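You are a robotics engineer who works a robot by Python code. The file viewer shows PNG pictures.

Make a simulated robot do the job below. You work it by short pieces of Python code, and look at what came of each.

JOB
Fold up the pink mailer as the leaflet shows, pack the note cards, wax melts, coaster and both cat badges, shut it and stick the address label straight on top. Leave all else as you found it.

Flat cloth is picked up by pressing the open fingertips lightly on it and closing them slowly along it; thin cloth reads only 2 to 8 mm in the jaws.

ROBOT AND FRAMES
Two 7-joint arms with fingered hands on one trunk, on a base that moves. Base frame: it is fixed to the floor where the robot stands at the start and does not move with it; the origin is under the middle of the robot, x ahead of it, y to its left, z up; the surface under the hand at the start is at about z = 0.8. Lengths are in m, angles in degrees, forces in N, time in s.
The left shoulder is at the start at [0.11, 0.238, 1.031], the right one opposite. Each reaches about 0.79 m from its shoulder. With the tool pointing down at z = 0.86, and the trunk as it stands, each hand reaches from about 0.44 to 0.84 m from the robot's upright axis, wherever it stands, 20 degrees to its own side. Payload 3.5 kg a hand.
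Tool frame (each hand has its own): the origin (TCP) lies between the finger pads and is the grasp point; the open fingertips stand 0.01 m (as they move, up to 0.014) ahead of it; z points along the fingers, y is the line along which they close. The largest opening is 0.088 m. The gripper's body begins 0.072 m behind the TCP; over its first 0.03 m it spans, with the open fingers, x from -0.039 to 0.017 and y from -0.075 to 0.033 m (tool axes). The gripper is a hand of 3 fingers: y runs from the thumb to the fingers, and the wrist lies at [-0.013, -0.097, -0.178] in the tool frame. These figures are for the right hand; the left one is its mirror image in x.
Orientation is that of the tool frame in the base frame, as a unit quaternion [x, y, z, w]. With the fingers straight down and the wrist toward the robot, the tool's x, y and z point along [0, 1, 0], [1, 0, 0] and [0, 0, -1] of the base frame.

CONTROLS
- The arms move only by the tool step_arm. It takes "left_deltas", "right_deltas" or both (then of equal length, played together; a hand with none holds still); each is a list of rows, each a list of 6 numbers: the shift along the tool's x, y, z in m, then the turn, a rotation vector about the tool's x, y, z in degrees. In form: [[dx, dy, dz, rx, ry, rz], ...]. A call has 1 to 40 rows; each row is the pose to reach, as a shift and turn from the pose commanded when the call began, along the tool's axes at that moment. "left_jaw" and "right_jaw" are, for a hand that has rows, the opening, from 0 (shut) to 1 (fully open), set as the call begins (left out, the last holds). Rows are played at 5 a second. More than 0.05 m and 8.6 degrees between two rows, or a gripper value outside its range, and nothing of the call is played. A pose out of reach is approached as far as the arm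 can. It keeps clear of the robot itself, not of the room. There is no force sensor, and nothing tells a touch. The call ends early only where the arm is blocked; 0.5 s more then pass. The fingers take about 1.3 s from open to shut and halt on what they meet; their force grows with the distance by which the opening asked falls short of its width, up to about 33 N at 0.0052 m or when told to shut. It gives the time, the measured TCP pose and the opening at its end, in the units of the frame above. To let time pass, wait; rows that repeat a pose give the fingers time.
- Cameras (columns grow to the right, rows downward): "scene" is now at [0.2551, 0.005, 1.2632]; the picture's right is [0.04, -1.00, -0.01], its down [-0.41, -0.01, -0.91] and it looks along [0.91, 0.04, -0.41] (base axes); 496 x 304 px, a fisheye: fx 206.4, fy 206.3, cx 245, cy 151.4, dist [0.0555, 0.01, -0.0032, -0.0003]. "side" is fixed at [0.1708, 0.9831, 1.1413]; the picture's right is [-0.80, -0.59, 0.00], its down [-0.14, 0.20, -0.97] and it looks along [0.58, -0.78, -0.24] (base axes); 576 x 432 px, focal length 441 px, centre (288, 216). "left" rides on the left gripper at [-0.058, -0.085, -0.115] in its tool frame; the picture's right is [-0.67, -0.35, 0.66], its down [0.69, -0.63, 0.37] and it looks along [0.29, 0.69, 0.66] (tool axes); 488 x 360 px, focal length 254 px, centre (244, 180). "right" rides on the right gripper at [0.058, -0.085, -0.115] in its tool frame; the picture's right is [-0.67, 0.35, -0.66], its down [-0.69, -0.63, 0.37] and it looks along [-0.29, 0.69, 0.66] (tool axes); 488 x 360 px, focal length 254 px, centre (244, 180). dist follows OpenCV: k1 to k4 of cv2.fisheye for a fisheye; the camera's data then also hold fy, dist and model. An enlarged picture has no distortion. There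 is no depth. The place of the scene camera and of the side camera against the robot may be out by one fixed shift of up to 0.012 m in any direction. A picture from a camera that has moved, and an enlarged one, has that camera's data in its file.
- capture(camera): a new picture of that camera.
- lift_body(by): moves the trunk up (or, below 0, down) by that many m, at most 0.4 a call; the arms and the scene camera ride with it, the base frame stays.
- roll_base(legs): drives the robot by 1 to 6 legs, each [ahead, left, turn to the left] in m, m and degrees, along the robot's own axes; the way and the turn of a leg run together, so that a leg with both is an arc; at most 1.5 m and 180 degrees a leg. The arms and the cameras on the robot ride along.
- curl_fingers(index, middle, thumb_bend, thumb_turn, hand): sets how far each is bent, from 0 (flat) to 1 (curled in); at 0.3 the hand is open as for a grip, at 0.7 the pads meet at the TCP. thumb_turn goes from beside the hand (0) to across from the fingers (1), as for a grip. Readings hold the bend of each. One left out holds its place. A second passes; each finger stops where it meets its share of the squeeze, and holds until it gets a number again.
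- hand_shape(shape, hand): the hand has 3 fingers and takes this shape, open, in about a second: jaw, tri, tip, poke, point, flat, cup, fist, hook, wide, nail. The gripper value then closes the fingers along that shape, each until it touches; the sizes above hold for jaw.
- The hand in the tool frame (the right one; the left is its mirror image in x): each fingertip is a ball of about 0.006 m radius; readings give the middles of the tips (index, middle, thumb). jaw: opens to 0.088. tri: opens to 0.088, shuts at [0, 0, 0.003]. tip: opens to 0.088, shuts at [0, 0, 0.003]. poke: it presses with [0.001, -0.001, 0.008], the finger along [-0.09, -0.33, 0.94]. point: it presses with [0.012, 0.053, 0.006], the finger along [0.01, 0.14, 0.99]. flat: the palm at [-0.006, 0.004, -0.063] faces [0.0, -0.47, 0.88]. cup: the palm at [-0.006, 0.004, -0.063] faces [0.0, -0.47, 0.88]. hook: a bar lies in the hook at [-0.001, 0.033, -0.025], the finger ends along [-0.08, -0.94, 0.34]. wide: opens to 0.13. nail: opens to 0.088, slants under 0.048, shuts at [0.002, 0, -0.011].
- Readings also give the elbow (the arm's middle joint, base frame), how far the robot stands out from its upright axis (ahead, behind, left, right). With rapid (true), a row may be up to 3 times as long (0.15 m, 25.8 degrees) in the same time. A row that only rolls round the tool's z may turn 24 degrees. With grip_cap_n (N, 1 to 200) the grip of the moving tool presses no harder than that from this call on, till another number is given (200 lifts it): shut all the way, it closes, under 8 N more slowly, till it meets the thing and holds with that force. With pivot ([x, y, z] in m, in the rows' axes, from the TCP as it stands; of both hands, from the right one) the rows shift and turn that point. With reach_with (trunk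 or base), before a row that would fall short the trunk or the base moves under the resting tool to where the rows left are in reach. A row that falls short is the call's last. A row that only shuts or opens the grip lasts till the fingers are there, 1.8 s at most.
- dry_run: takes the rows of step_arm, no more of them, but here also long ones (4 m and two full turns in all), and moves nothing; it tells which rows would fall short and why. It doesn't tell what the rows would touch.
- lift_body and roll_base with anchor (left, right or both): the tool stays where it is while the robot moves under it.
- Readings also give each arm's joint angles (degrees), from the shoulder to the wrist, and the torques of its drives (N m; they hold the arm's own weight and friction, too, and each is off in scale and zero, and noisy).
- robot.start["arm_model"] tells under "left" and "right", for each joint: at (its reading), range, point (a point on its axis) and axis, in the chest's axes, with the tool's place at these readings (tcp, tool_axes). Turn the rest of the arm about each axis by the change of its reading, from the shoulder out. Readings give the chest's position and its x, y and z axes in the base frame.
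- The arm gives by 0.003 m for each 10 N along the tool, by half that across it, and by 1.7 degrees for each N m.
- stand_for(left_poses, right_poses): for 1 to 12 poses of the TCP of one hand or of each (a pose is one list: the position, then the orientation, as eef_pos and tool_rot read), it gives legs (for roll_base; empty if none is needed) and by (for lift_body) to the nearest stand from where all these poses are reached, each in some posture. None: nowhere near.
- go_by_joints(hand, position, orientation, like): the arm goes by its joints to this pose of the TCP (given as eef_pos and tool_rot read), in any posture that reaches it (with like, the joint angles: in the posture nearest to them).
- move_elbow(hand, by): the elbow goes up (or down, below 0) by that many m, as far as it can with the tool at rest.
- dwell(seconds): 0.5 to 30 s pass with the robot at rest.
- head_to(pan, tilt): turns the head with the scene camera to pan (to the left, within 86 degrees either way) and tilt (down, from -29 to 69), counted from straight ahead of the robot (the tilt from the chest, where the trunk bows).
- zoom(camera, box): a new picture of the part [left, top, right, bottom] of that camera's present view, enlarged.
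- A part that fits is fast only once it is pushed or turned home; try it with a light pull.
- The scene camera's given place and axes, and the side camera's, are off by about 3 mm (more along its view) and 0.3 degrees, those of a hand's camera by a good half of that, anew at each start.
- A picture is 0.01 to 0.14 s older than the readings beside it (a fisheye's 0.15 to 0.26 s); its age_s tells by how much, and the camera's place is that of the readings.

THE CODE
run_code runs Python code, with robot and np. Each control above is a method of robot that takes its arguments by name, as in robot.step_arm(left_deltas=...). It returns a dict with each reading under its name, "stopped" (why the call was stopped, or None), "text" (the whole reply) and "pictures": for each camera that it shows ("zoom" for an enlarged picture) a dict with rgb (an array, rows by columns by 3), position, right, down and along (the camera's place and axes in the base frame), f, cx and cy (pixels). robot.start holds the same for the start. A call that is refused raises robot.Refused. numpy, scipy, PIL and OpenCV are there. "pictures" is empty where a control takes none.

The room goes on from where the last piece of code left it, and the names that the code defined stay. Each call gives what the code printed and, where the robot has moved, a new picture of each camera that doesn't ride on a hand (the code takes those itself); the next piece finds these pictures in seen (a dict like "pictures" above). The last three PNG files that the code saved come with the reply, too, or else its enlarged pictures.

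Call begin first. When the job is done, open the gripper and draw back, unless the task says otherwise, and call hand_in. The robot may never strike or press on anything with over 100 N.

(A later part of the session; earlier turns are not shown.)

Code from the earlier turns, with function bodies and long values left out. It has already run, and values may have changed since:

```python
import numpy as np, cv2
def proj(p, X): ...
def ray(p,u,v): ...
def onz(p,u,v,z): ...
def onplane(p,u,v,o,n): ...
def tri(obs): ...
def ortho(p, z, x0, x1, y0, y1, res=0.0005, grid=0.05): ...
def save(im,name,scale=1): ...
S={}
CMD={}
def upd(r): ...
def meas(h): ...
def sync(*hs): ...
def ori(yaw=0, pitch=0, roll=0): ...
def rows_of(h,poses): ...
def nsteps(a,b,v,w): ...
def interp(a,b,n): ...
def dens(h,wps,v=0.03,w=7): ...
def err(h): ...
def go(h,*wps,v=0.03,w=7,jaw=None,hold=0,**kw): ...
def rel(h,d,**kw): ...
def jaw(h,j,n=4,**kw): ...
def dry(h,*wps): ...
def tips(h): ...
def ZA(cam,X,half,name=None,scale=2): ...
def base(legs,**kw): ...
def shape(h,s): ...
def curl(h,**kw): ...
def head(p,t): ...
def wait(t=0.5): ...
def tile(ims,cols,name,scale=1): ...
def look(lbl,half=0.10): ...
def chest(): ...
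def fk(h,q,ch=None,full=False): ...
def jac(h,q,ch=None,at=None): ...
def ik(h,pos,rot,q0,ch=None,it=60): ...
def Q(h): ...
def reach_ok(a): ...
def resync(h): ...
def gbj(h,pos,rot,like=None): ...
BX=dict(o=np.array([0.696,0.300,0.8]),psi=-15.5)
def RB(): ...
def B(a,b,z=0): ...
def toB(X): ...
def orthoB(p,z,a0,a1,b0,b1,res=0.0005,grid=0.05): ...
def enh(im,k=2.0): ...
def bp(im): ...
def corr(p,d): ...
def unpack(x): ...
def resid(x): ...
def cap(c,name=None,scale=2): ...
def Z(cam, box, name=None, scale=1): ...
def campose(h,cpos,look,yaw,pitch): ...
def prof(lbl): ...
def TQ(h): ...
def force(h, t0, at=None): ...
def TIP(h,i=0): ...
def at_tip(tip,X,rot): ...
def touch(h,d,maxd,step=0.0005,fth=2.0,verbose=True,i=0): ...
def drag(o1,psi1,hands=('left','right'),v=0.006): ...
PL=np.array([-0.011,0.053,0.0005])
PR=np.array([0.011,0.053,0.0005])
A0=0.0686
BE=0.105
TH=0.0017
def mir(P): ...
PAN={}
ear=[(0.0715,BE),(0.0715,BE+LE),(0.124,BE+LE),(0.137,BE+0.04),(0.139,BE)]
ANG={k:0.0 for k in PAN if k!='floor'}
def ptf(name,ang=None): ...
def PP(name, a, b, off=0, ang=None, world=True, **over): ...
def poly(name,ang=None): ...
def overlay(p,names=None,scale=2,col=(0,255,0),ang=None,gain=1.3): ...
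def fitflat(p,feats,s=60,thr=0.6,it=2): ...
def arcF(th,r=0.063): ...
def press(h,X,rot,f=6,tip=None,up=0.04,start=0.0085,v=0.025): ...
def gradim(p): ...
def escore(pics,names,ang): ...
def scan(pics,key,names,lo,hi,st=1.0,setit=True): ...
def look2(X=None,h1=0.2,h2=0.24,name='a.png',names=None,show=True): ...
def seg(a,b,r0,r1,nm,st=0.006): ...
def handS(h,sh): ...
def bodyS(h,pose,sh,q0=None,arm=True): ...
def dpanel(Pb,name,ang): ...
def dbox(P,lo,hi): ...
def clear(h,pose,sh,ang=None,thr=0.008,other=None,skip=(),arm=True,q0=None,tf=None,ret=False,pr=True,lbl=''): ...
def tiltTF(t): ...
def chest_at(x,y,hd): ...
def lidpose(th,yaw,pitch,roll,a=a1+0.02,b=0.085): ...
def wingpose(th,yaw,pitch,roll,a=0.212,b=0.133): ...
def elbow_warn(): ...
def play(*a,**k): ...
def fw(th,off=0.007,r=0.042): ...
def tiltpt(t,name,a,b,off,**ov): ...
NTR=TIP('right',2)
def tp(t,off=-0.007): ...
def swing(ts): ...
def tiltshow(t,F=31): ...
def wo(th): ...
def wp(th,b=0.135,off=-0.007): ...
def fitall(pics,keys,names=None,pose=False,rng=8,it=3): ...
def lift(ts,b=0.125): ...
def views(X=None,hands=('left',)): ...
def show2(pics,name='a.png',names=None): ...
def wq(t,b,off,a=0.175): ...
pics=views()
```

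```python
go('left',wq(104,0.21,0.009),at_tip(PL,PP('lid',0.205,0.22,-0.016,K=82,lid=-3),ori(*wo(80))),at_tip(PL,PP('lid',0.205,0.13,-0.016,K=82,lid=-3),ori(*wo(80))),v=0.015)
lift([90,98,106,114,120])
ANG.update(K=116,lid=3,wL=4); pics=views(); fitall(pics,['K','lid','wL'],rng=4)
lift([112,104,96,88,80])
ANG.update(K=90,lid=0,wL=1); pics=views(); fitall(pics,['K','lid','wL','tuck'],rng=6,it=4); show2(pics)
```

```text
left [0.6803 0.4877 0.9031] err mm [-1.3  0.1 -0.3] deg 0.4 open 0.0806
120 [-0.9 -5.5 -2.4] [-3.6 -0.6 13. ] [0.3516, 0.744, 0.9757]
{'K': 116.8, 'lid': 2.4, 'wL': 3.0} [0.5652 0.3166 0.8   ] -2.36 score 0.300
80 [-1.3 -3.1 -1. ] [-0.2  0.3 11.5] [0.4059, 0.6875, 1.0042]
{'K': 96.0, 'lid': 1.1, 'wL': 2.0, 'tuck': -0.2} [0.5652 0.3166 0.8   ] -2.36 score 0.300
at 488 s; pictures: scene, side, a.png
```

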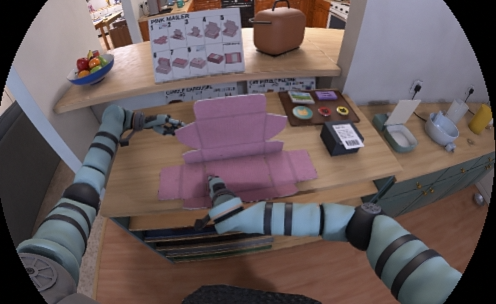

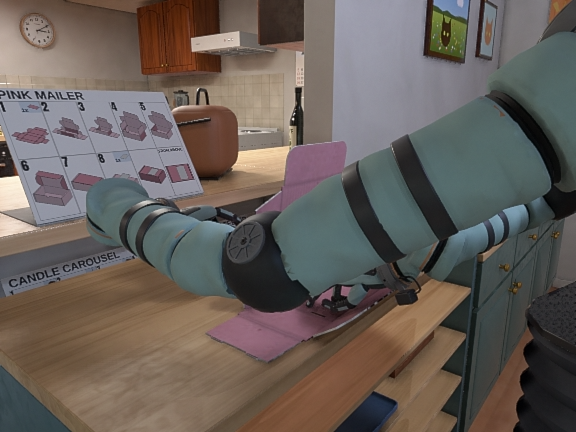

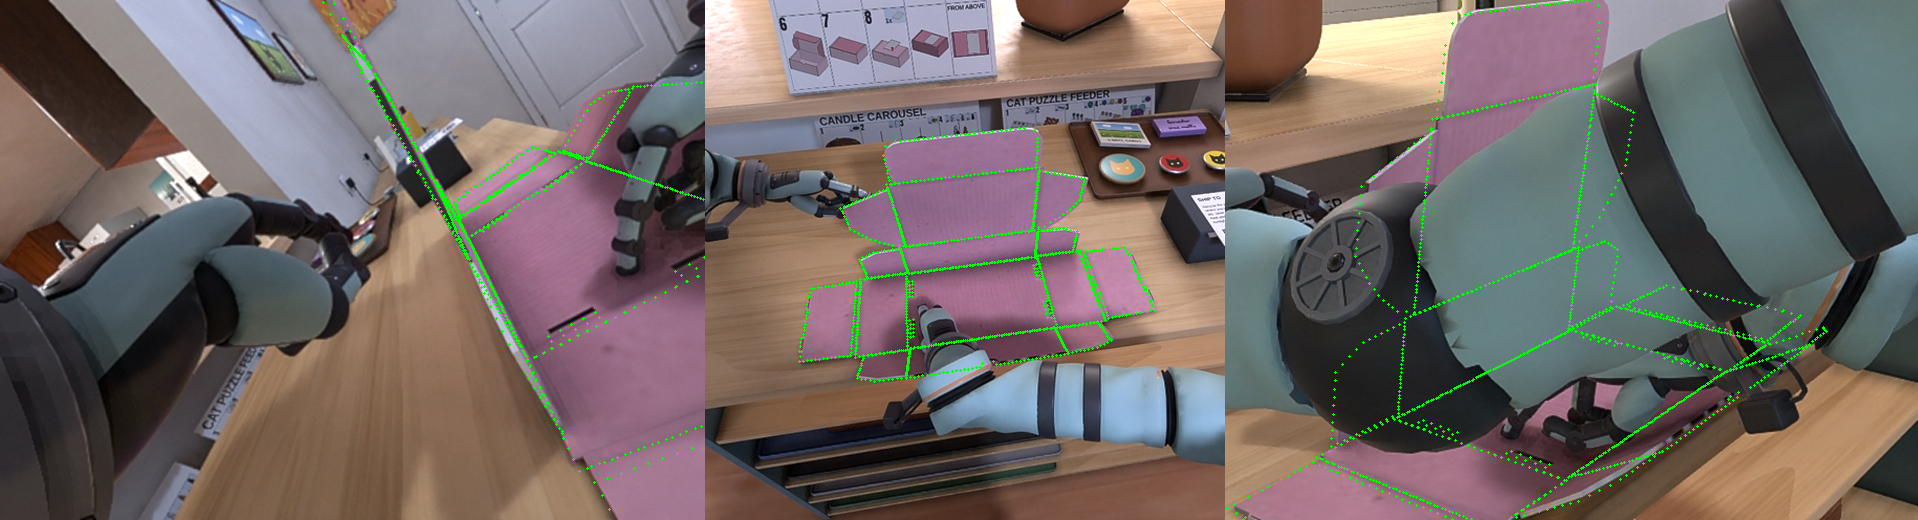

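```python
go('left',at_tip(PL,PP('lid',0.205,0.22,-0.016,K=80,lid=-3),ori(*wo(80))),wq(108,0.21,0.009),wq(106,0.09,0.009),v=0.015)
go('left',wq(98,0.09,0.007),wq(92,0.09,0.007),wq(87.5,0.09,0.007),v=0.004,hold=2)
go('left',wq(96,0.09,0.007),wq(106,0.09,0.009),wq(106,0.24,0.009),v=0.012,hold=2)
rel('right',[0,0,0.05],v=0.01); go('right',at_tip(PR,B(-0.10,-0.08,0.16),ori(20,10)))
ANG.update(K=90,lid=0,wL=1); pics=views(); fitall(pics,['K','lid','wL','tuck','F'],rng=5,pose=True); show2(pics)
```

```text
left [0.5785 0.4518 0.8811] err mm [-2.3  0.7  2.4] deg 0.3 open 0.0
left [0.615  0.4497 0.8879] err mm [-1.4  0.1  2.4] deg 0.4 open 0.0
left [0.5842 0.6019 0.8805] err mm [-2.8  1.   1.8] deg 0.4 open 0.0
right [0.5105 0.3816 0.8352] err mm [-0.9 -1.8  1.1] deg 0.1 open 0.0807
right [0.4153 0.2146 0.9517] err mm [-1.3  2.1  0.4] deg 0.3 open 0.0807
{'K': 90.0, 'lid': -0.6, 'wL': 2.3, 'tuck': -3.0, 'F': 30.9} [0.5652 0.3156 0.8   ] -1.94 score 0.315
at 503 s; pictures: scene, side, a.png
```

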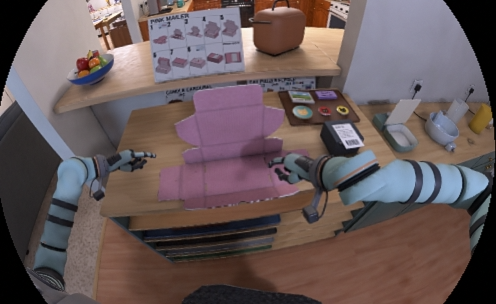

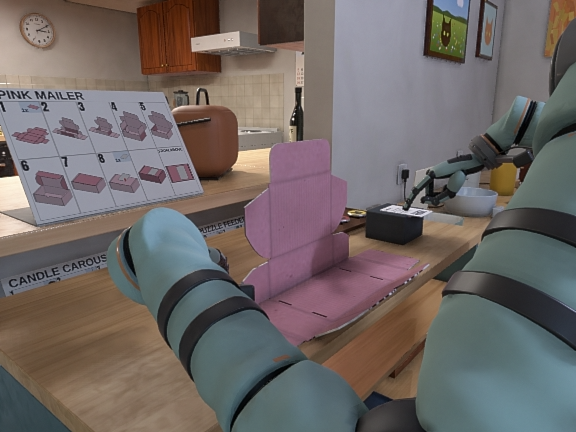

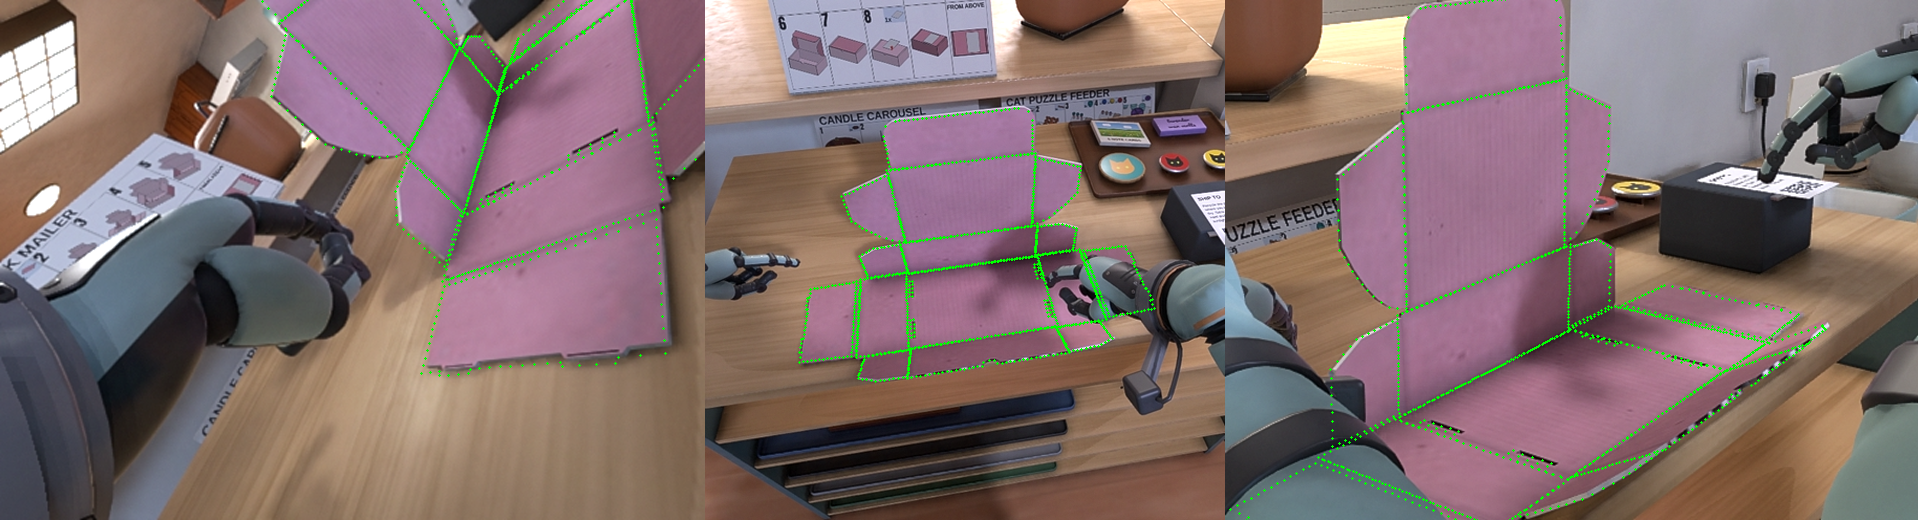

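```python
def arcR(th,b,rot,r=0.056,off=-0.007): return at_tip(NTR,PP('F',-A0-r,b,off,F=th),rot)
for yaw,roll in ((-80,0),(-90,0),(-85,-6)):
    hp=at_tip(PL,B(0.014,0.02,0.008),ori(yaw,3,roll))
    clear('left',hp,'point',ang={'F':130},skip=('itip','i3','i2'),thr=0.02,lbl=(yaw,roll))
hp=at_tip(PL,B(0.014,0.02,0.008),ori(-85,3,0))
for pitch in (25,35):
  for th in (31,60,90,115,135):
    clear('right',arcR(th,-0.012,ori(0,pitch)),'thumbC',ang={'F':th},skip=('ttip',),thr=0.015,other=(hp,'point'),lbl=(pitch,th))
dry('left',hp); dry('right',arcR(31,-0.012,ori(0,30)),arcR(135,-0.012,ori(0,30)))
```

```text
(-80, 0) left  {'floor': ('t2', 20), 'F': ('t1', 10), 'eFL': ('t1', 17), 'wL': ('wrist', 12)}
(-90, 0) left  {'floor': ('t2', 20), 'lid': ('flange', 12), 'wL': ('wrist', -12)}
(-85, -6) left  {'floor': ('m2', 18), 'K': ('palm', 18), 'lid': ('flange', 13), 'wL': ('wrist', -14), 'table': ('m2', 20)}
(25, 31) right  {'F': ('t2', 1)}
(25, 60) right  {'F': ('t3', 6)}
(25, 90) right  {'F': ('i2', 5)}
(25, 115) right  {'F': ('t3', 4)}
(25, 135) right  {'F': ('t3', 2)}
(35, 31) right  {'F': ('t1', 3)}
(35, 60) right  {'F': ('t3', 6)}
(35, 90) right  {'F': ('i2', 4)}
(35, 115) right  {'F': ('t3', 3)}
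(35, 135) right  {'F': ('t3', 1)}
every row is in reach
left fingertips at the last pose, as now bent (base frame): [[0.578, 0.336, 0.809], [0.593, 0.399, 0.855], [0.572, 0.364, 0.829]]
every row is in reach
right fingertips at the last pose, as now bent (base frame): [[0.606, 0.316, 0.877], [0.531, 0.296, 0.889], [0.572, 0.319, 0.883]]
at 503 s; pictures: scene, side
```

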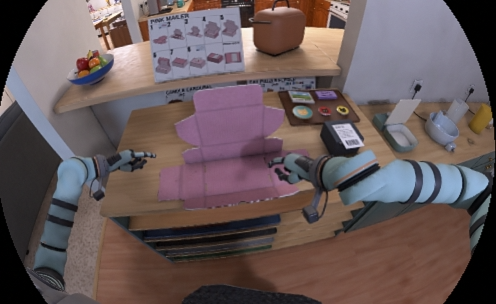

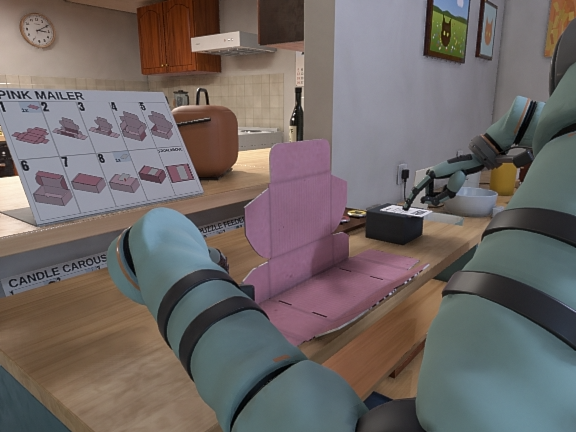

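```python
rH=ori(-80,3)
go('left',at_tip(PL,B(0.0,0.2,0.07),rH),at_tip(PL,B(0.010,0.02,0.05),rH),quiet=True)
TL0=press('left',B(0.014,0.02,TH),rH,f=10)
go('right',at_tip(PR,B(-0.13,-0.06,0.16),ori(5,25)),quiet=True)
shape('right','nail'); jaw('right',0.5,quiet=True); curl('right',index=0.95,middle=0.95); wait(1.5); print(S['right_fingertips'])
NTR=TIP('right',2); rT=ori(0,33)
go('right',at_tip(NTR,B(-0.175,-0.005,0.09),rT),at_tip(NTR,B(-0.17,-0.005,0.012),rT),arcR(29,-0.005,rT,0.058,-0.012),v=0.02)
T0=TQ('right')
def pushF(ts):
    go('right',*[arcR(t,-0.005,rT) for t in ts],v=0.005,quiet=True,hold=1)
    print(ts[-1],np.round(RB().inv().apply(force('right',T0,tips('right')[2])),1),np.round(force('left',TL0),1))
pushF([35,45]); pushF([55,65]); pushF([75,85,95])
ANG['F']=88; pics=views(B(0,0,0.05)); fitall(pics,['F'],names=['F','eFL','eFR'],rng=10); show2(pics)
```

```text
press left True [11.5 21.7  6.1]
[[0.0037, -0.0107, -0.0407], [-0.0079, -0.0092, -0.0413], [0.0002, -0.028, -0.0107]]
right [0.4698 0.3143 0.8252] err mm [ 0.6 -0.3  0.5] deg 0.2 open 0.0203
45 [-2.6 -1.1 -0.5] [-0.5 -1.4 10.6]
65 [-5.7 -1.2 -0.9] [-0.1 -1.3 10.8]
95 [-8.3 -0.9  0.9] [ 1.6 -0.6 10.8]
{'F': 93.8} [0.5652 0.3156 0.8   ] -1.94 score 0.256
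at 530 s; pictures: scene, side, a.png
```

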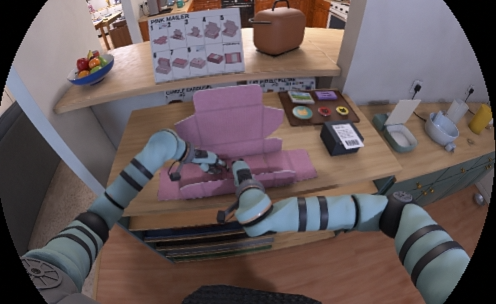

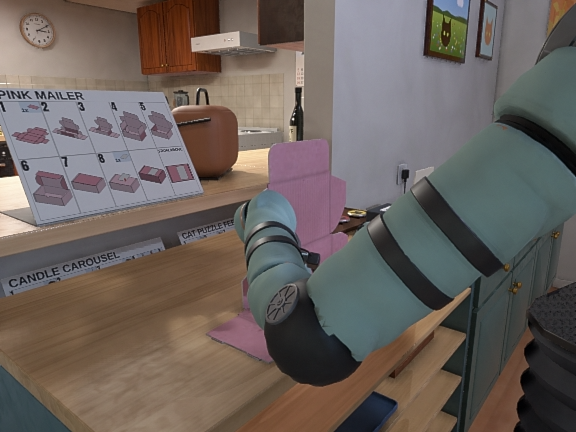

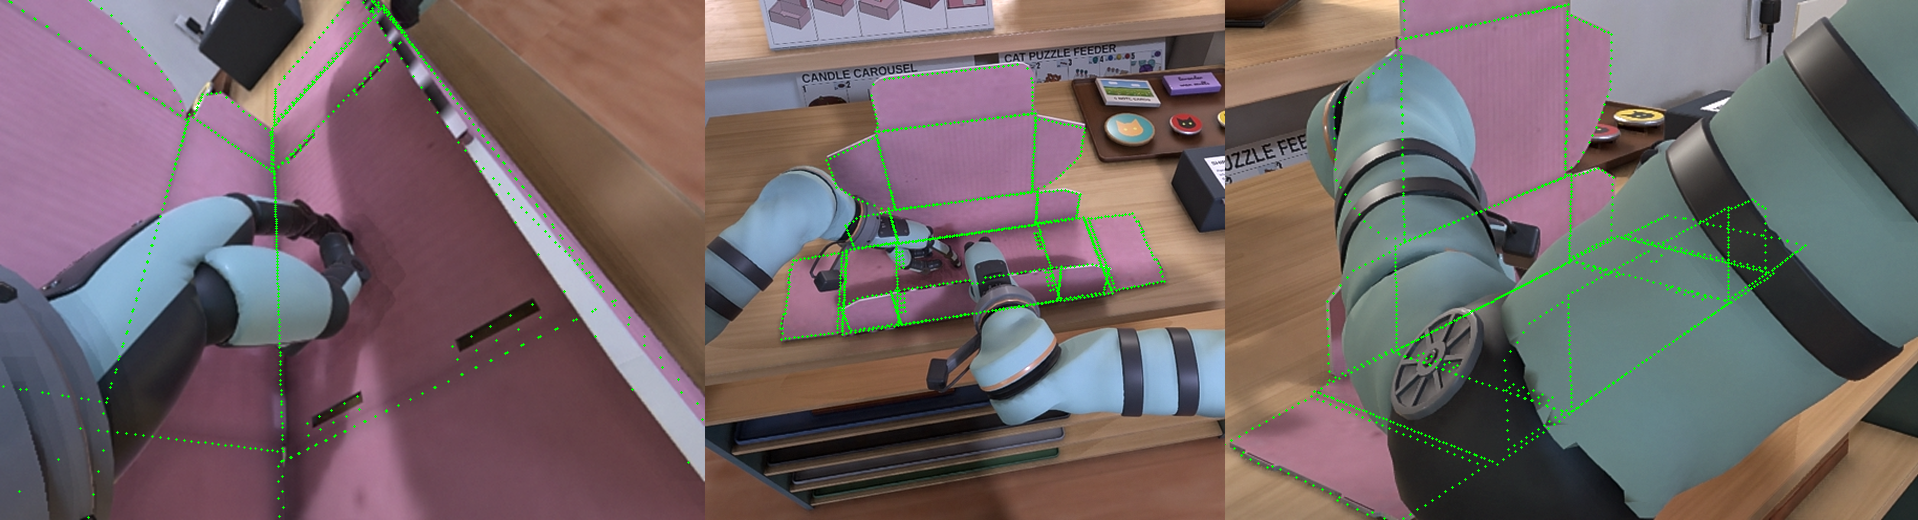

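```python
pushF([105,113]); pushF([121,127,132]); wait(2)
ANG['F']=129; pics=views(B(0,0,0.05)); fitall(pics,['F'],names=['F','eFL','eFR'],rng=8); show2(pics[:2],'b.png')
pushF([124,116,108,100,92,84,76,70])
ANG['F']=90; pics=views(B(0,0,0.05)); fitall(pics,['F'],names=['F','eFL','eFR'],rng=12); show2(pics[:2])
```

```text
113 [-9.2 -1.8  2.8] [ 2.2  0.8 11.8]
132 [-11.   -2.8   6.1] [ 3.7  0.1 10.3]
{'F': 125.0} [0.5652 0.3156 0.8   ] -1.94 score 0.255
70 [-3.2 -1.5  2.2] [ 1.7  0.8 11.1]
{'F': 95.7} [0.5652 0.3156 0.8   ] -1.94 score 0.238
at 538 s; pictures: scene, side, b.png, a.png
```

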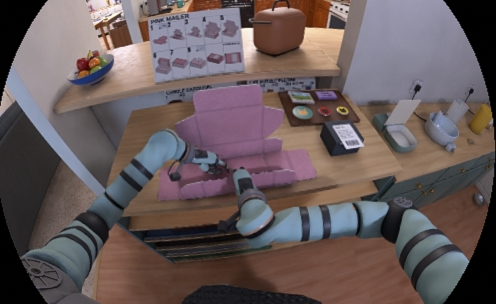

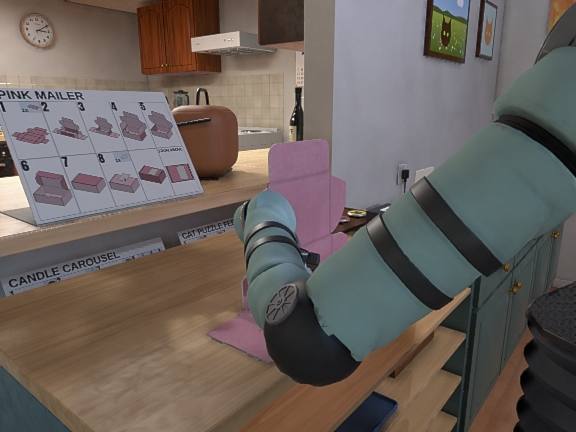

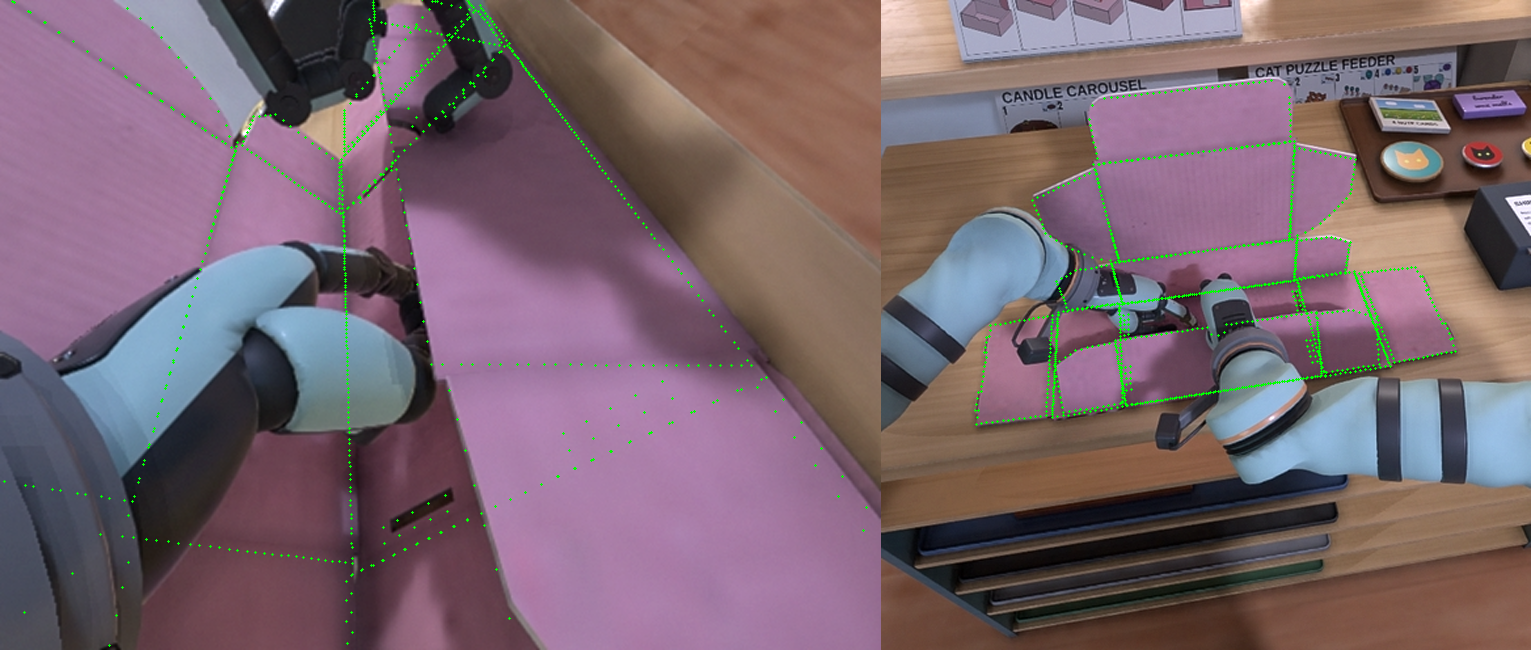

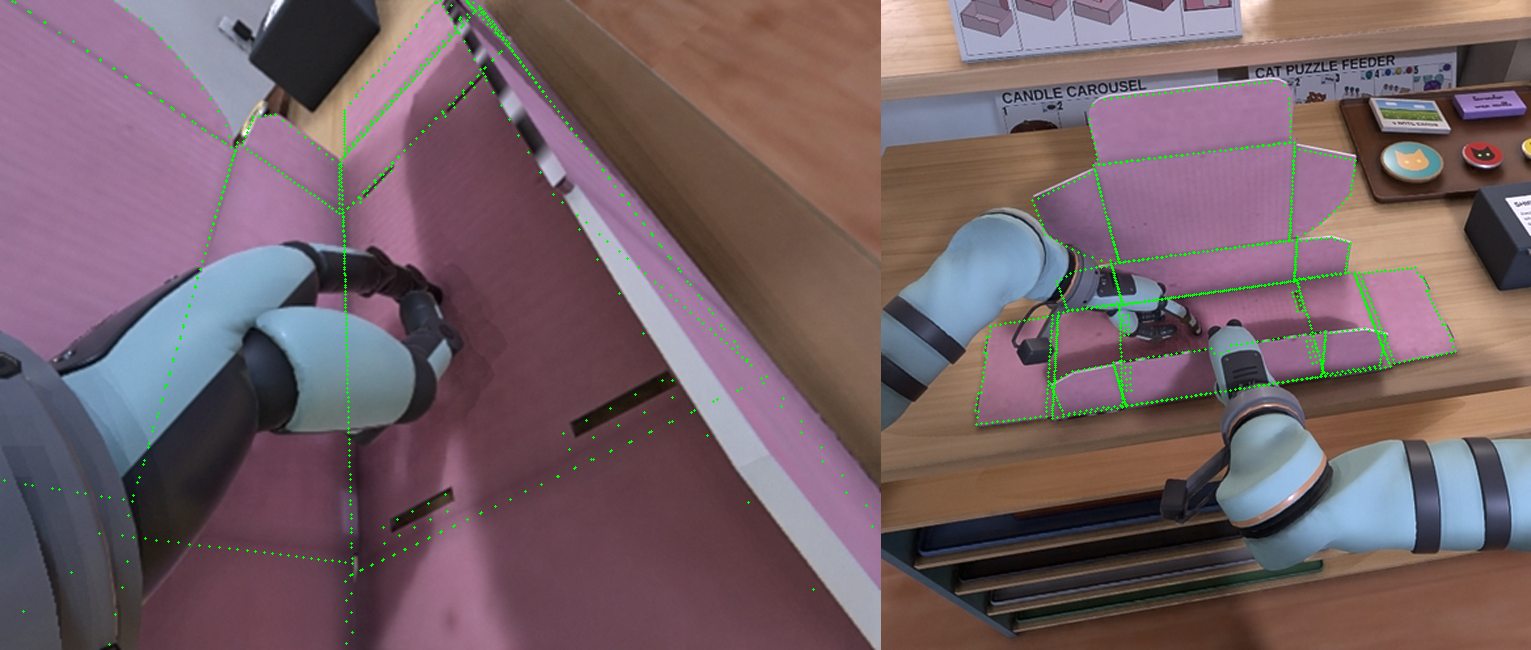

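```python
go('right',at_tip(NTR,B(-0.14,-0.06,0.09),rT),at_tip(NTR,B(-0.15,-0.10,0.16),ori(25,15)),quiet=True)
shape('right','point'); wait(1)
rN=ori(40,-8)
def nF(t,off=0.0075): return at_tip(PR,PP('F',-A0-0.062,-0.055,off,F=t),rN)
for t in (108,90): clear('right',nF(t),'point',ang={'F':min(t,95)},skip=('itip',),thr=0.012,other=(CMD['left'],'point'),lbl=t)
go('right',(nF(110)[0]+[0,0,0.06],rN),nF(110),v=0.02)
go('right',nF(100),nF(94),nF(88),v=0.003,hold=2)
go('right',nF(96),nF(110),v=0.006)
ANG['F']=91; pics=views(B(0,0,0.05)); fitall(pics,['F'],names=['F','eFL','eFR'],rng=6); show2(pics[:2])
```

```text
108 right  {'F': ('ttip', 3), 'eFR': ('m2', 9)}
90 right  {'F': ('i2', -5)}
right [0.4876 0.2211 0.865 ] err mm [-2.3  1.2  0.6] deg 0.3 open 0.0
right [0.4675 0.2213 0.8709] err mm [ 0.5  0.7 -0. ] deg 0.3 open 0.0
right [0.4893 0.221  0.8647] err mm [-0.6  1.1  0.3] deg 0.3 open 0.0
{'F': 88.2} [0.5652 0.3156 0.8   ] -1.94 score 0.274
at 549 s; pictures: scene, side, a.png
```

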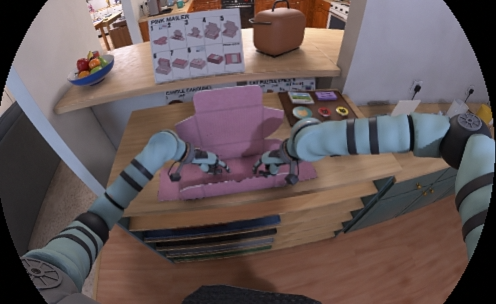

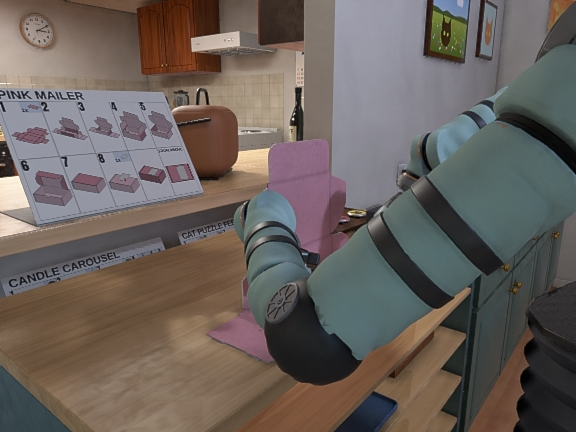

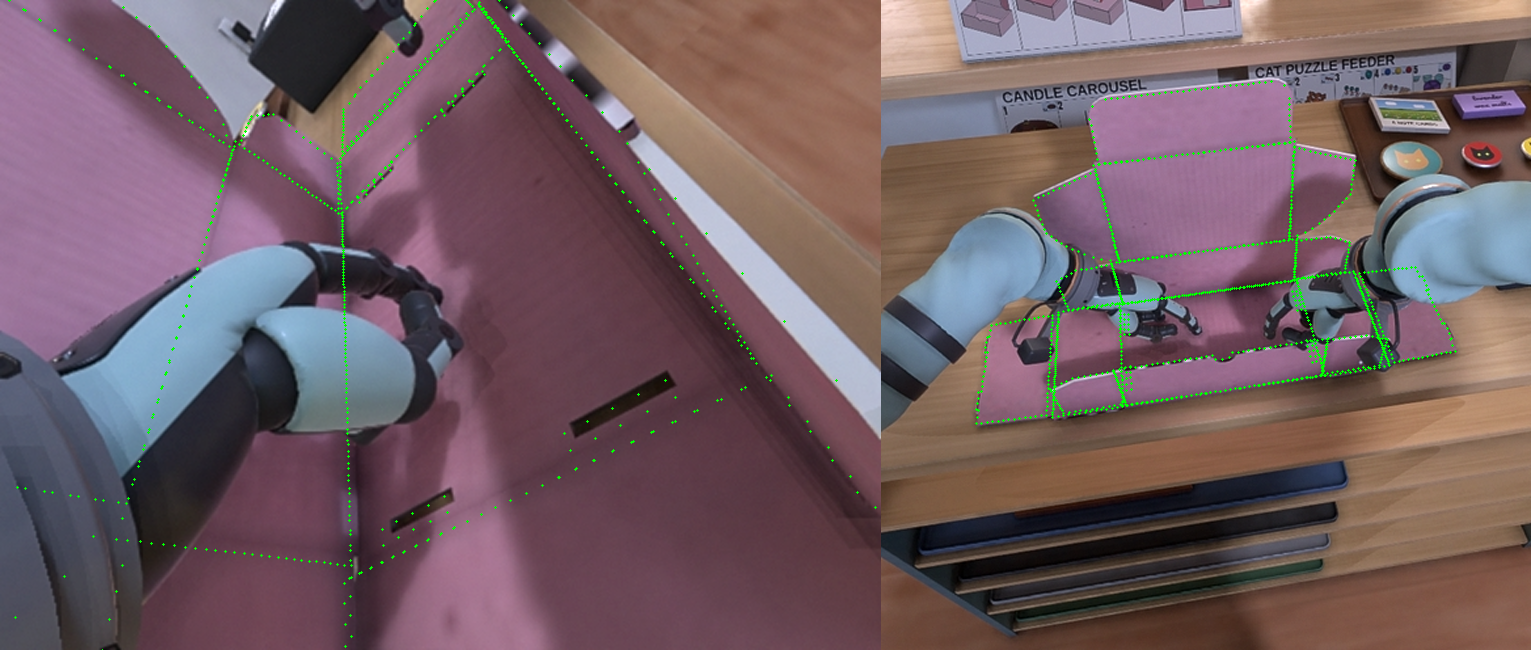

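```python
go('right',(CMD['right'][0]+[0,0,0.06],None),at_tip(PR,B(-0.02,-0.15,0.12),ori(45,0)),quiet=True)
rel('left',[0,0,0.04],v=0.01,quiet=True); go('left',at_tip(PL,B(-0.0,0.2,0.09),ori(-70,0)),hold=2,quiet=True)
pics=[cap('left'),cap('right'),ZA('scene',B(0,0,0),0.2)]
tile([orthoB(p,0.0028,-0.1,0.1,-0.2,0.2,0.0004) for p in pics]+[orthoB(ZA('side',B(0,0,0),0.22),0.0028,-0.1,0.1,-0.2,0.2,0.0004)],2,'a.png')
```

```text
at 554 s; pictures: scene, side, a.png
```

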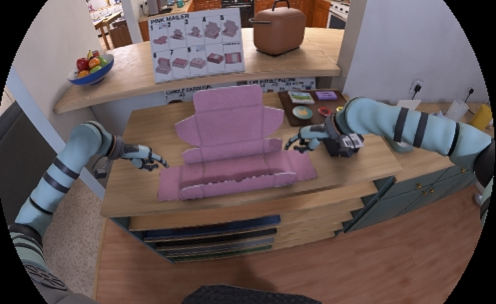

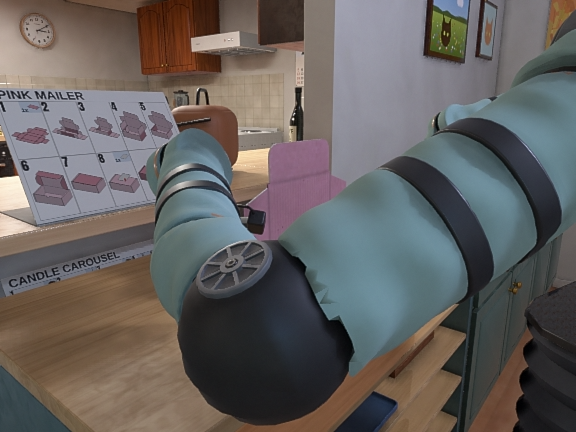

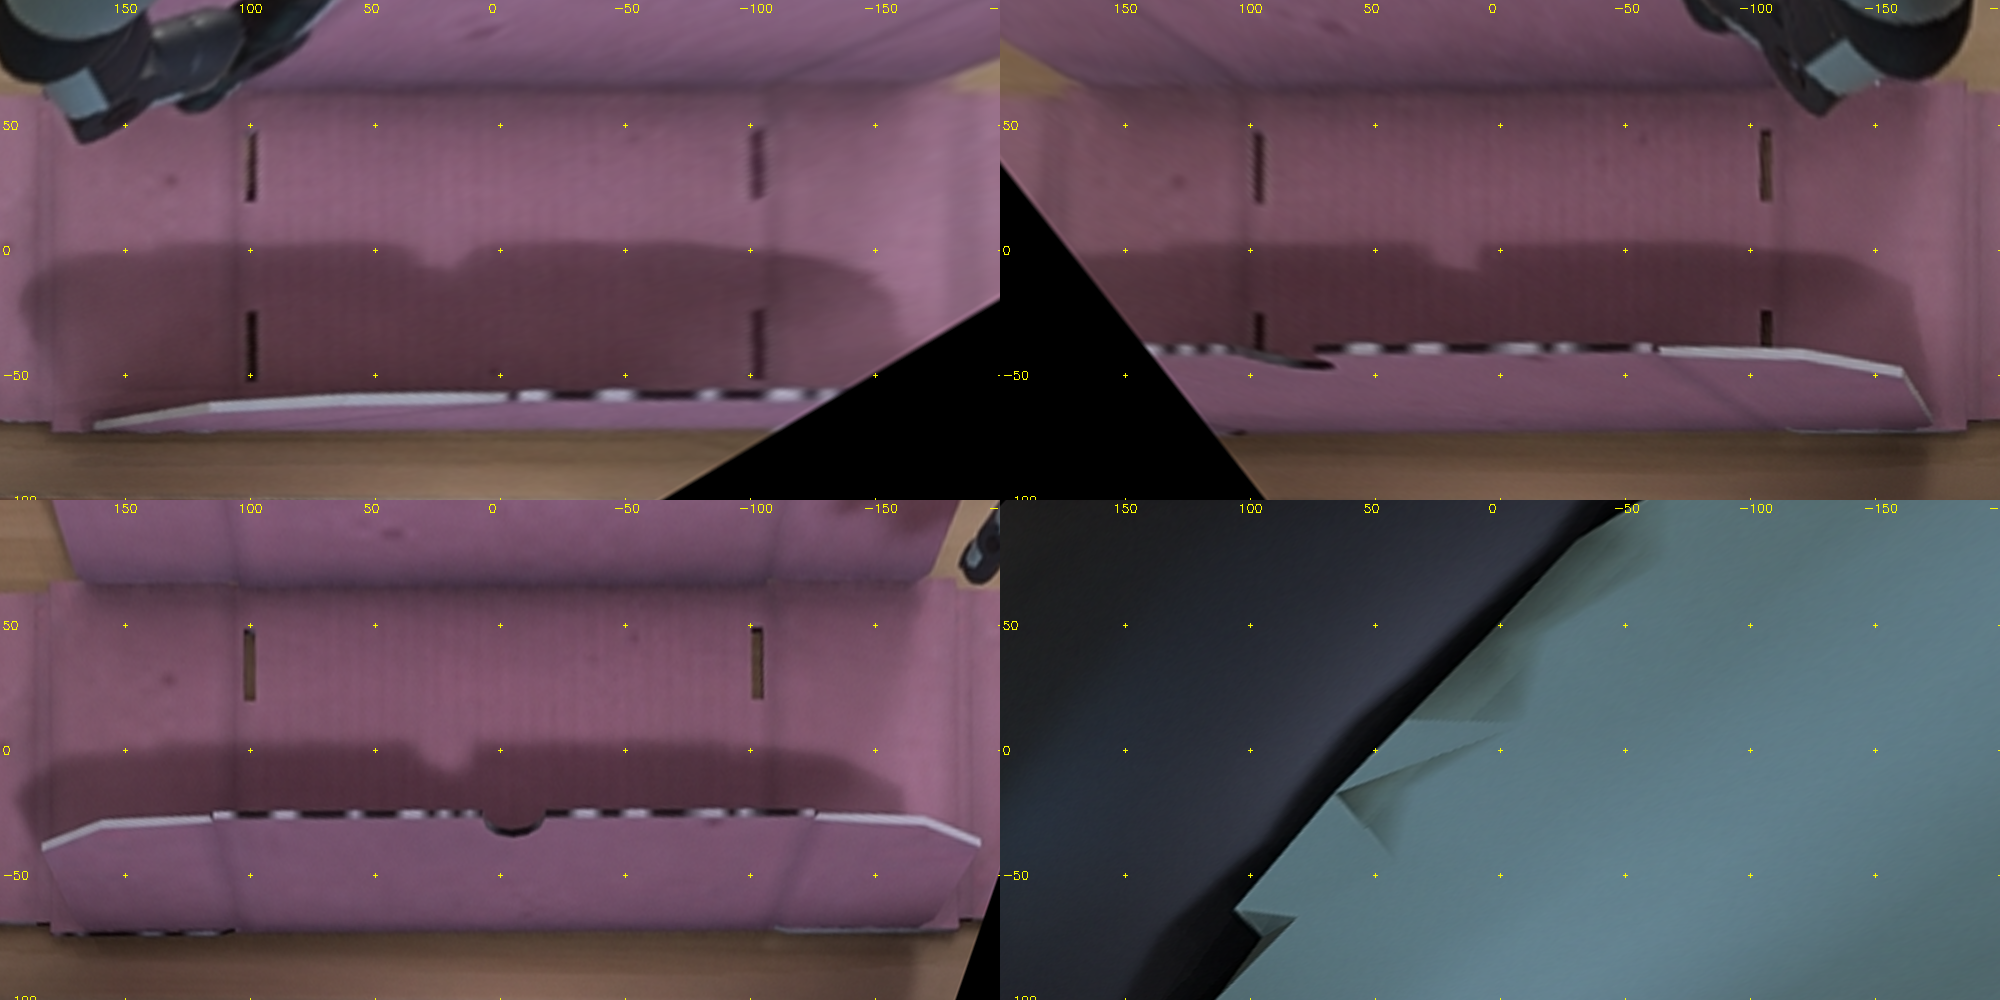

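```python
BX['o']=B(-0.002,-0.003); TH=0.0027
fitall(pics,['F'],names=['F','eFL','eFR'],rng=5); fitall(pics,['K','lid'],rng=3)
def earpose(name,phi,rot,r=0.052,z=0.036,off=-0.0075):
    sg=1 if name[2]=='L' else -1; sa=-1 if name[1]=='F' else 1
    return at_tip(PL if sg>0 else PR,PP(name,sa*(A0+z),sg*(BE+r),off,**{name:phi}),rot)
hold=at_tip(PR,B(0.005,-0.02,0.009),ori(60,0))
clear('right',hold,'point',skip=('itip','i3','i2'),thr=0.02); dry('right',hold)
def rEF(phi,sg=1): return ori(-sg*np.interp(phi,[0,90,140],[35,75,92]),np.interp(phi,[0,90,140],[15,12,12]))
for phi in (0,30,60,90,115,135):
    clear('left',earpose('eFL',phi,rEF(phi)),'point',ang={'eFL':phi},skip=('itip',),thr=0.015,other=(hold,'point'),lbl=phi)
dry('left',*[earpose('eFL',phi,rEF(phi)) for phi in (-10,45,90,135)])
def rEK(phi,sg=1): return ori(-sg*np.interp(phi,[0,60,100,140],[104,92,72,60]),np.interp(phi,[0,90,140],[28,20,15]))
for phi in (0,30,60,90,115,135):
    clear('left',earpose('eKL',phi,rEK(phi)),'point',ang={'eKL':phi,'eFL':92},skip=('itip',),thr=0.015,other=(hold,'point'),lbl=phi)
dry('left',*[earpose('eKL',phi,rEK(phi)) for phi in (-10,45,90,135)])
```

```text
{'F': 90.1} [0.5631 0.3126 0.8   ] -1.94 score 0.364
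{'K': 86.2, 'lid': 2.6} [0.5631 0.3126 0.8   ] -1.94 score 0.261
 right  {}
every row is in reach
right fingertips at the last pose, as now bent (base frame): [[0.565, 0.293, 0.81], [0.553, 0.232, 0.859], [0.549, 0.272, 0.832]]
0 left  {'eFL': ('i2', 6)}
30 left  {'eFL': ('i2', 7)}
60 left  {'eFL': ('i2', 8)}
90 left  {'eFL': ('i2', 7)}
115 left  {'eFL': ('i2', 6)}
135 left  {'eFL': ('i2', 5)}
every row is in reach
left fingertips at the last pose, as now bent (base frame): [[0.536, 0.39, 0.838], [0.558, 0.456, 0.874], [0.534, 0.42, 0.854]]
0 left IKFAIL 0.011 {'eKL': ('i2', 1)}
30 left  {'eKL': ('i2', 5)}
60 left  {'eKL': ('i2', 7)}
90 left  {'eKL': ('i2', 8)}
115 left  {'eFL': ('ttip', 9), 'eKL': ('i2', 8)}
135 left  {'eFL': ('t3', 2), 'eKL': ('i2', 8)}
left hand would fall short: row 1 (row 1: the arm is stretched; short by 0.013 m and 4.0 degrees; another posture of the arm reaches the last pose; with reach_with the robot looks for a place from which the rows are in reach)
left fingertips at the last pose, as now bent (base frame): [[0.591, 0.387, 0.841], [0.577, 0.458, 0.873], [0.574, 0.413, 0.855]]
at 554 s; pictures: scene, side
```

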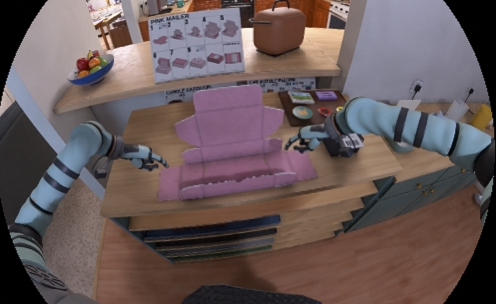

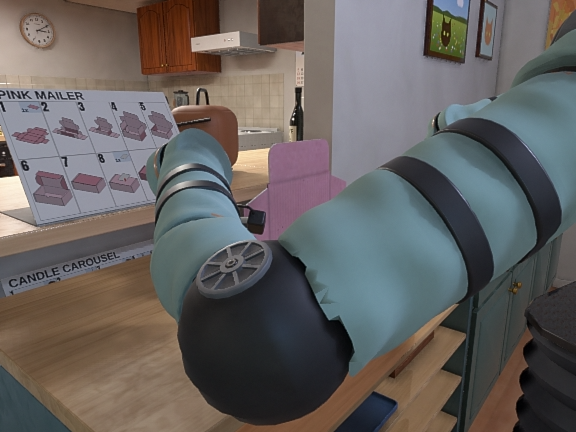

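```python
def escore(pics,names,ang):
    sc=[]
    X=[];D=[]
    for n in names:
        Rm,t=ptf(n,ang); V_=np.array(PAN[n][2])
        for z in (0.0,TH):
            P=(np.c_[V_,np.full(len(V_),z)]@Rm.T+t)@RB().as_matrix().T+BX['o']
            for a,b in zip(P,np.roll(P,-1,0)):
                m=max(1,int(np.linalg.norm(a-b)/0.004)); tt=(np.arange(m)+.5)/m
                X.append(a+(b-a)*tt[:,None]); D.append(np.tile((b-a)/np.linalg.norm(b-a),(m,1)))
    X=np.vstack(X);D=np.vstack(D)
    for p in pics:
        gx,gy=gradim(p); uv=proj(p,X); d=proj(p,X+D*0.001)-uv; d/=np.linalg.norm(d,axis=1)[:,None]+1e-9
        u=(uv[:,0]-.5).astype(np.float32)[None]; v=(uv[:,1]-.5).astype(np.float32)[None]
        g=cv2.remap(gx,u,v,cv2.INTER_LINEAR)[0]*(-d[:,1:2])+cv2.remap(gy,u,v,cv2.INTER_LINEAR)[0]*d[:,0:1]
        sc.append(np.minimum(np.linalg.norm(g,axis=1),0.8))
    return np.concatenate(sc).mean()
fitall(pics,['F','K','lid'],rng=5)
go('right',at_tip(PR,B(0.005,-0.04,0.11),ori(60,0)),quiet=True)
TR0=press('right',B(0.005,-0.02,TH),ori(60,0),f=11)
def rEK(phi,sg=1): return ori(-sg*np.interp(phi,[0,60,100,140],[97,92,72,60]),np.interp(phi,[0,90,140],[30,20,15]))
e0=earpose('eKL',-3,rEK(0),0.054,off=-0.011)
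go('left',at_tip(PL,B(0.03,0.23,0.07),ori(-80,20)),(e0[0]+RB().apply([0,0.045,0.005]),e0[1]),e0,v=0.015)
def ear(h,name,phis,rf,**k):
    sg=1 if name[2]=='L' else -1
    go(h,*[earpose(name,p,rf(p,sg),**k) for p in phis],v=0.006,w=5,quiet=True,hold=1)
ear('left','eKL',[10,20,30,40,50,60],rEK)
ANG['eKL']=56; pics=views(B(0,0.05,0.05)); fitall(pics,['eKL','K'],rng=10); show2(pics[:2])
```

```text
{'F': 88.8, 'K': 85.6, 'lid': 2.9} [0.5631 0.3126 0.8   ] -1.94 score 0.294
press right True [  4.1 -17.9   8.4]
left hand would fall short: row 10, 11, 12, 13 (row 10: the arm is stretched; short by 0.007 m and 1.0 degrees; another posture of the arm reaches the last pose; with reach_with the robot looks for a place from which the rows are in reach)
left fingertips at the last pose, as now bent (base frame): [[0.651, 0.471, 0.837], [0.681, 0.543, 0.851], [0.652, 0.505, 0.843]]
Traceback (most recent call last):
  File "code70", line 23, in <module>
    go('left',at_tip(PL,B(0.03,0.23,0.07),ori(-80,20)),(e0[0]+RB().apply([0,0.045,0.005]),e0[1]),e0,v=0.015)
    ~~^^^^^^^^^^^^^^^^^^^^^^^^^^^^^^^^^^^^^^^^^^^^^^^^^^^^^^^^^^^^^^^^^^^^^^^^^^^^^^^^^^^^^^^^^^^^^^^^^^^^^^
  File "code42", line 7, in play
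    r=_play(*a,**k); elbow_warn(); return r
RuntimeError: out of reach, not played (chunk 0)
at 564 s; pictures: scene, side
```

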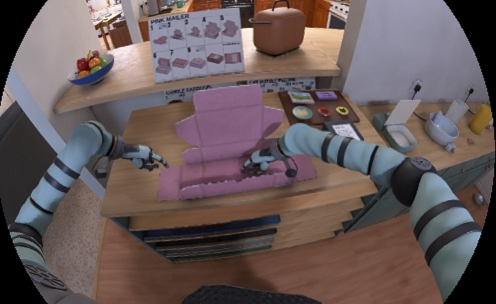

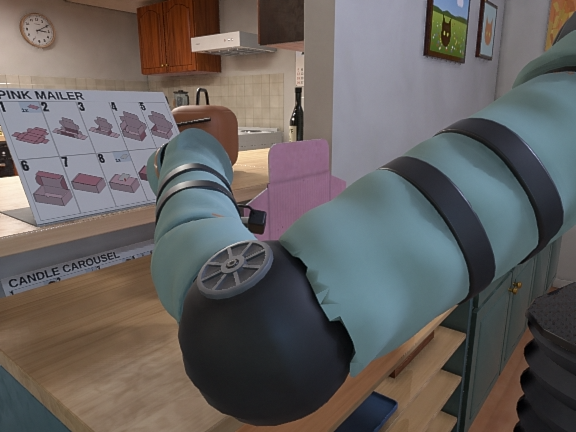

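```python
r=upd(robot.lift_body(by=-0.05,anchor='both')); print(r['stopped'],err('left'),err('right'),S['left_elbow'],np.round(force('right',TR0),1))
def rEK(phi,sg=1): return ori(-sg*np.interp(phi,[0,60,100,140],[95,90,72,60]),np.interp(phi,[0,90,140],[24,20,15]))
e0=earpose('eKL',-3,rEK(0),0.054,off=-0.011)
go('left',at_tip(PL,B(0.03,0.23,0.07),ori(-80,20)),(e0[0]+RB().apply([0,0.045,0.005]),e0[1]),e0,v=0.015)
def ear(h,name,phis,rf,**k):
    sg=1 if name[2]=='L' else -1
    go(h,*[earpose(name,p,rf(p,sg),**k) for p in phis],v=0.006,w=5,quiet=True,hold=1)
ear('left','eKL',[10,20,30,40,50,60],rEK)
ANG['eKL']=56; pics=views(B(0,0.05,0.05)); fitall(pics,['eKL','K'],rng=10); show2(pics[:2])
```

```text
None (array([-2.93453236,  2.271393  ,  2.4       ]), np.float64(0.5465443875372952)) (array([-0.79856811,  1.51037459,  5.        ]), np.float64(1.0451755086159877)) [0.3204, 0.8347, 1.0084] [ 0.4 -0.2  9.5]
left [0.6672 0.5193 0.8156] err mm [-1.5  3.8  0.5] deg 0.4 open 0.0807
{'eKL': 50.4, 'K': 96.8} [0.5631 0.3126 0.8   ] -1.94 score 0.291
at 572 s; pictures: scene, side, a.png
```

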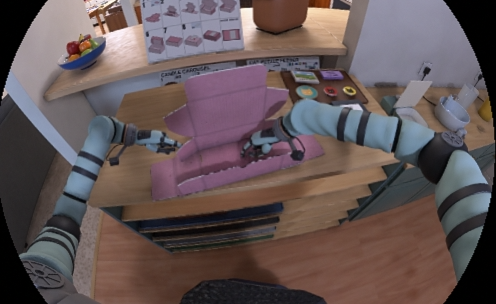

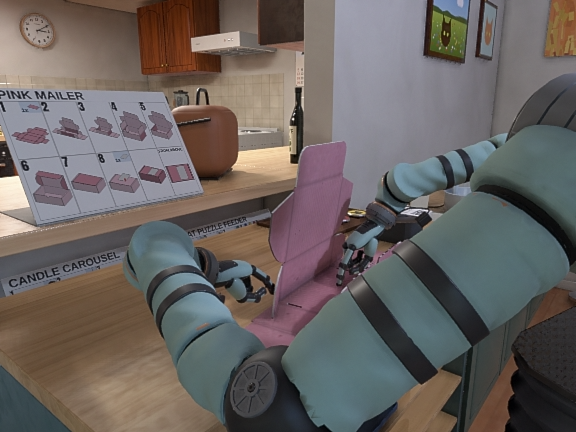

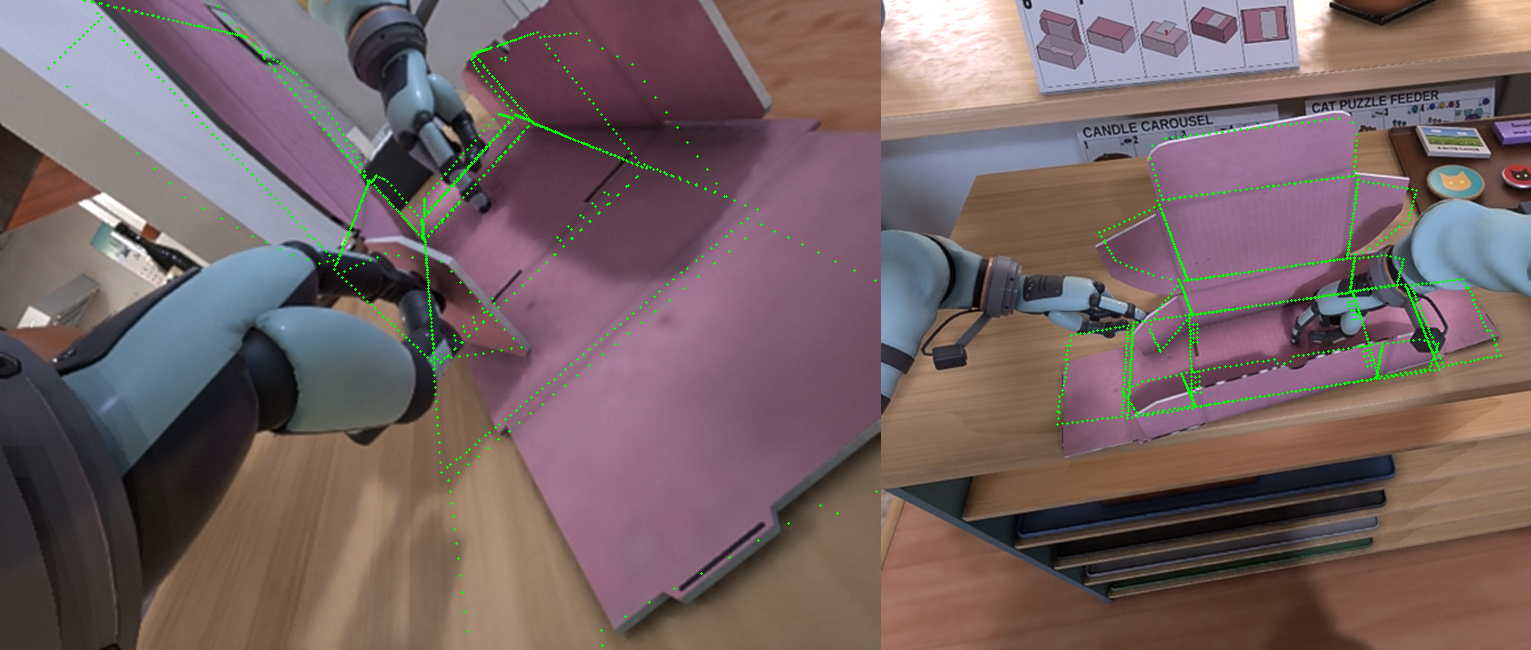

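```python
ear('left','eKL',[50,40,30,20,10],rEK)
go('left',(CMD['left'][0]+RB().apply([0.005,0.06,0.01]),None),at_tip(PL,B(0.0,0.26,0.09),ori(-70,10)),quiet=True)
rel('right',[0,0,0.04],v=0.01,quiet=True); go('right',at_tip(PR,B(-0.01,-0.06,0.12),ori(60,0)),quiet=True)
shape('right','jaw'); jaw('right',1,quiet=True); curl('right',index=0.32,middle=0.32,thumb_bend=0.32,thumb_turn=1.0); wait(1); print(S['right_fingertips'])
BX['psi']=3.5; BX['o']=BX['o']+[-0.002,0,0]; ANG.update(K=92,eKL=12)
pics=views(B(0,0.0,0.05)); fitall(pics,['eKL','K','lid','F'],rng=10,pose=True,it=4); show2(pics[:2])
```

```text
[[0.0049, 0.047, 0.0022], [-0.0088, 0.0476, 0.003], [0.0007, -0.0484, 0.0026]]
{'eKL': 12.6, 'K': 98.4, 'lid': -2.1, 'F': 84.0} [0.5566 0.3076 0.8   ] 6.49 score 0.335
at 582 s; pictures: scene, side, a.png
```

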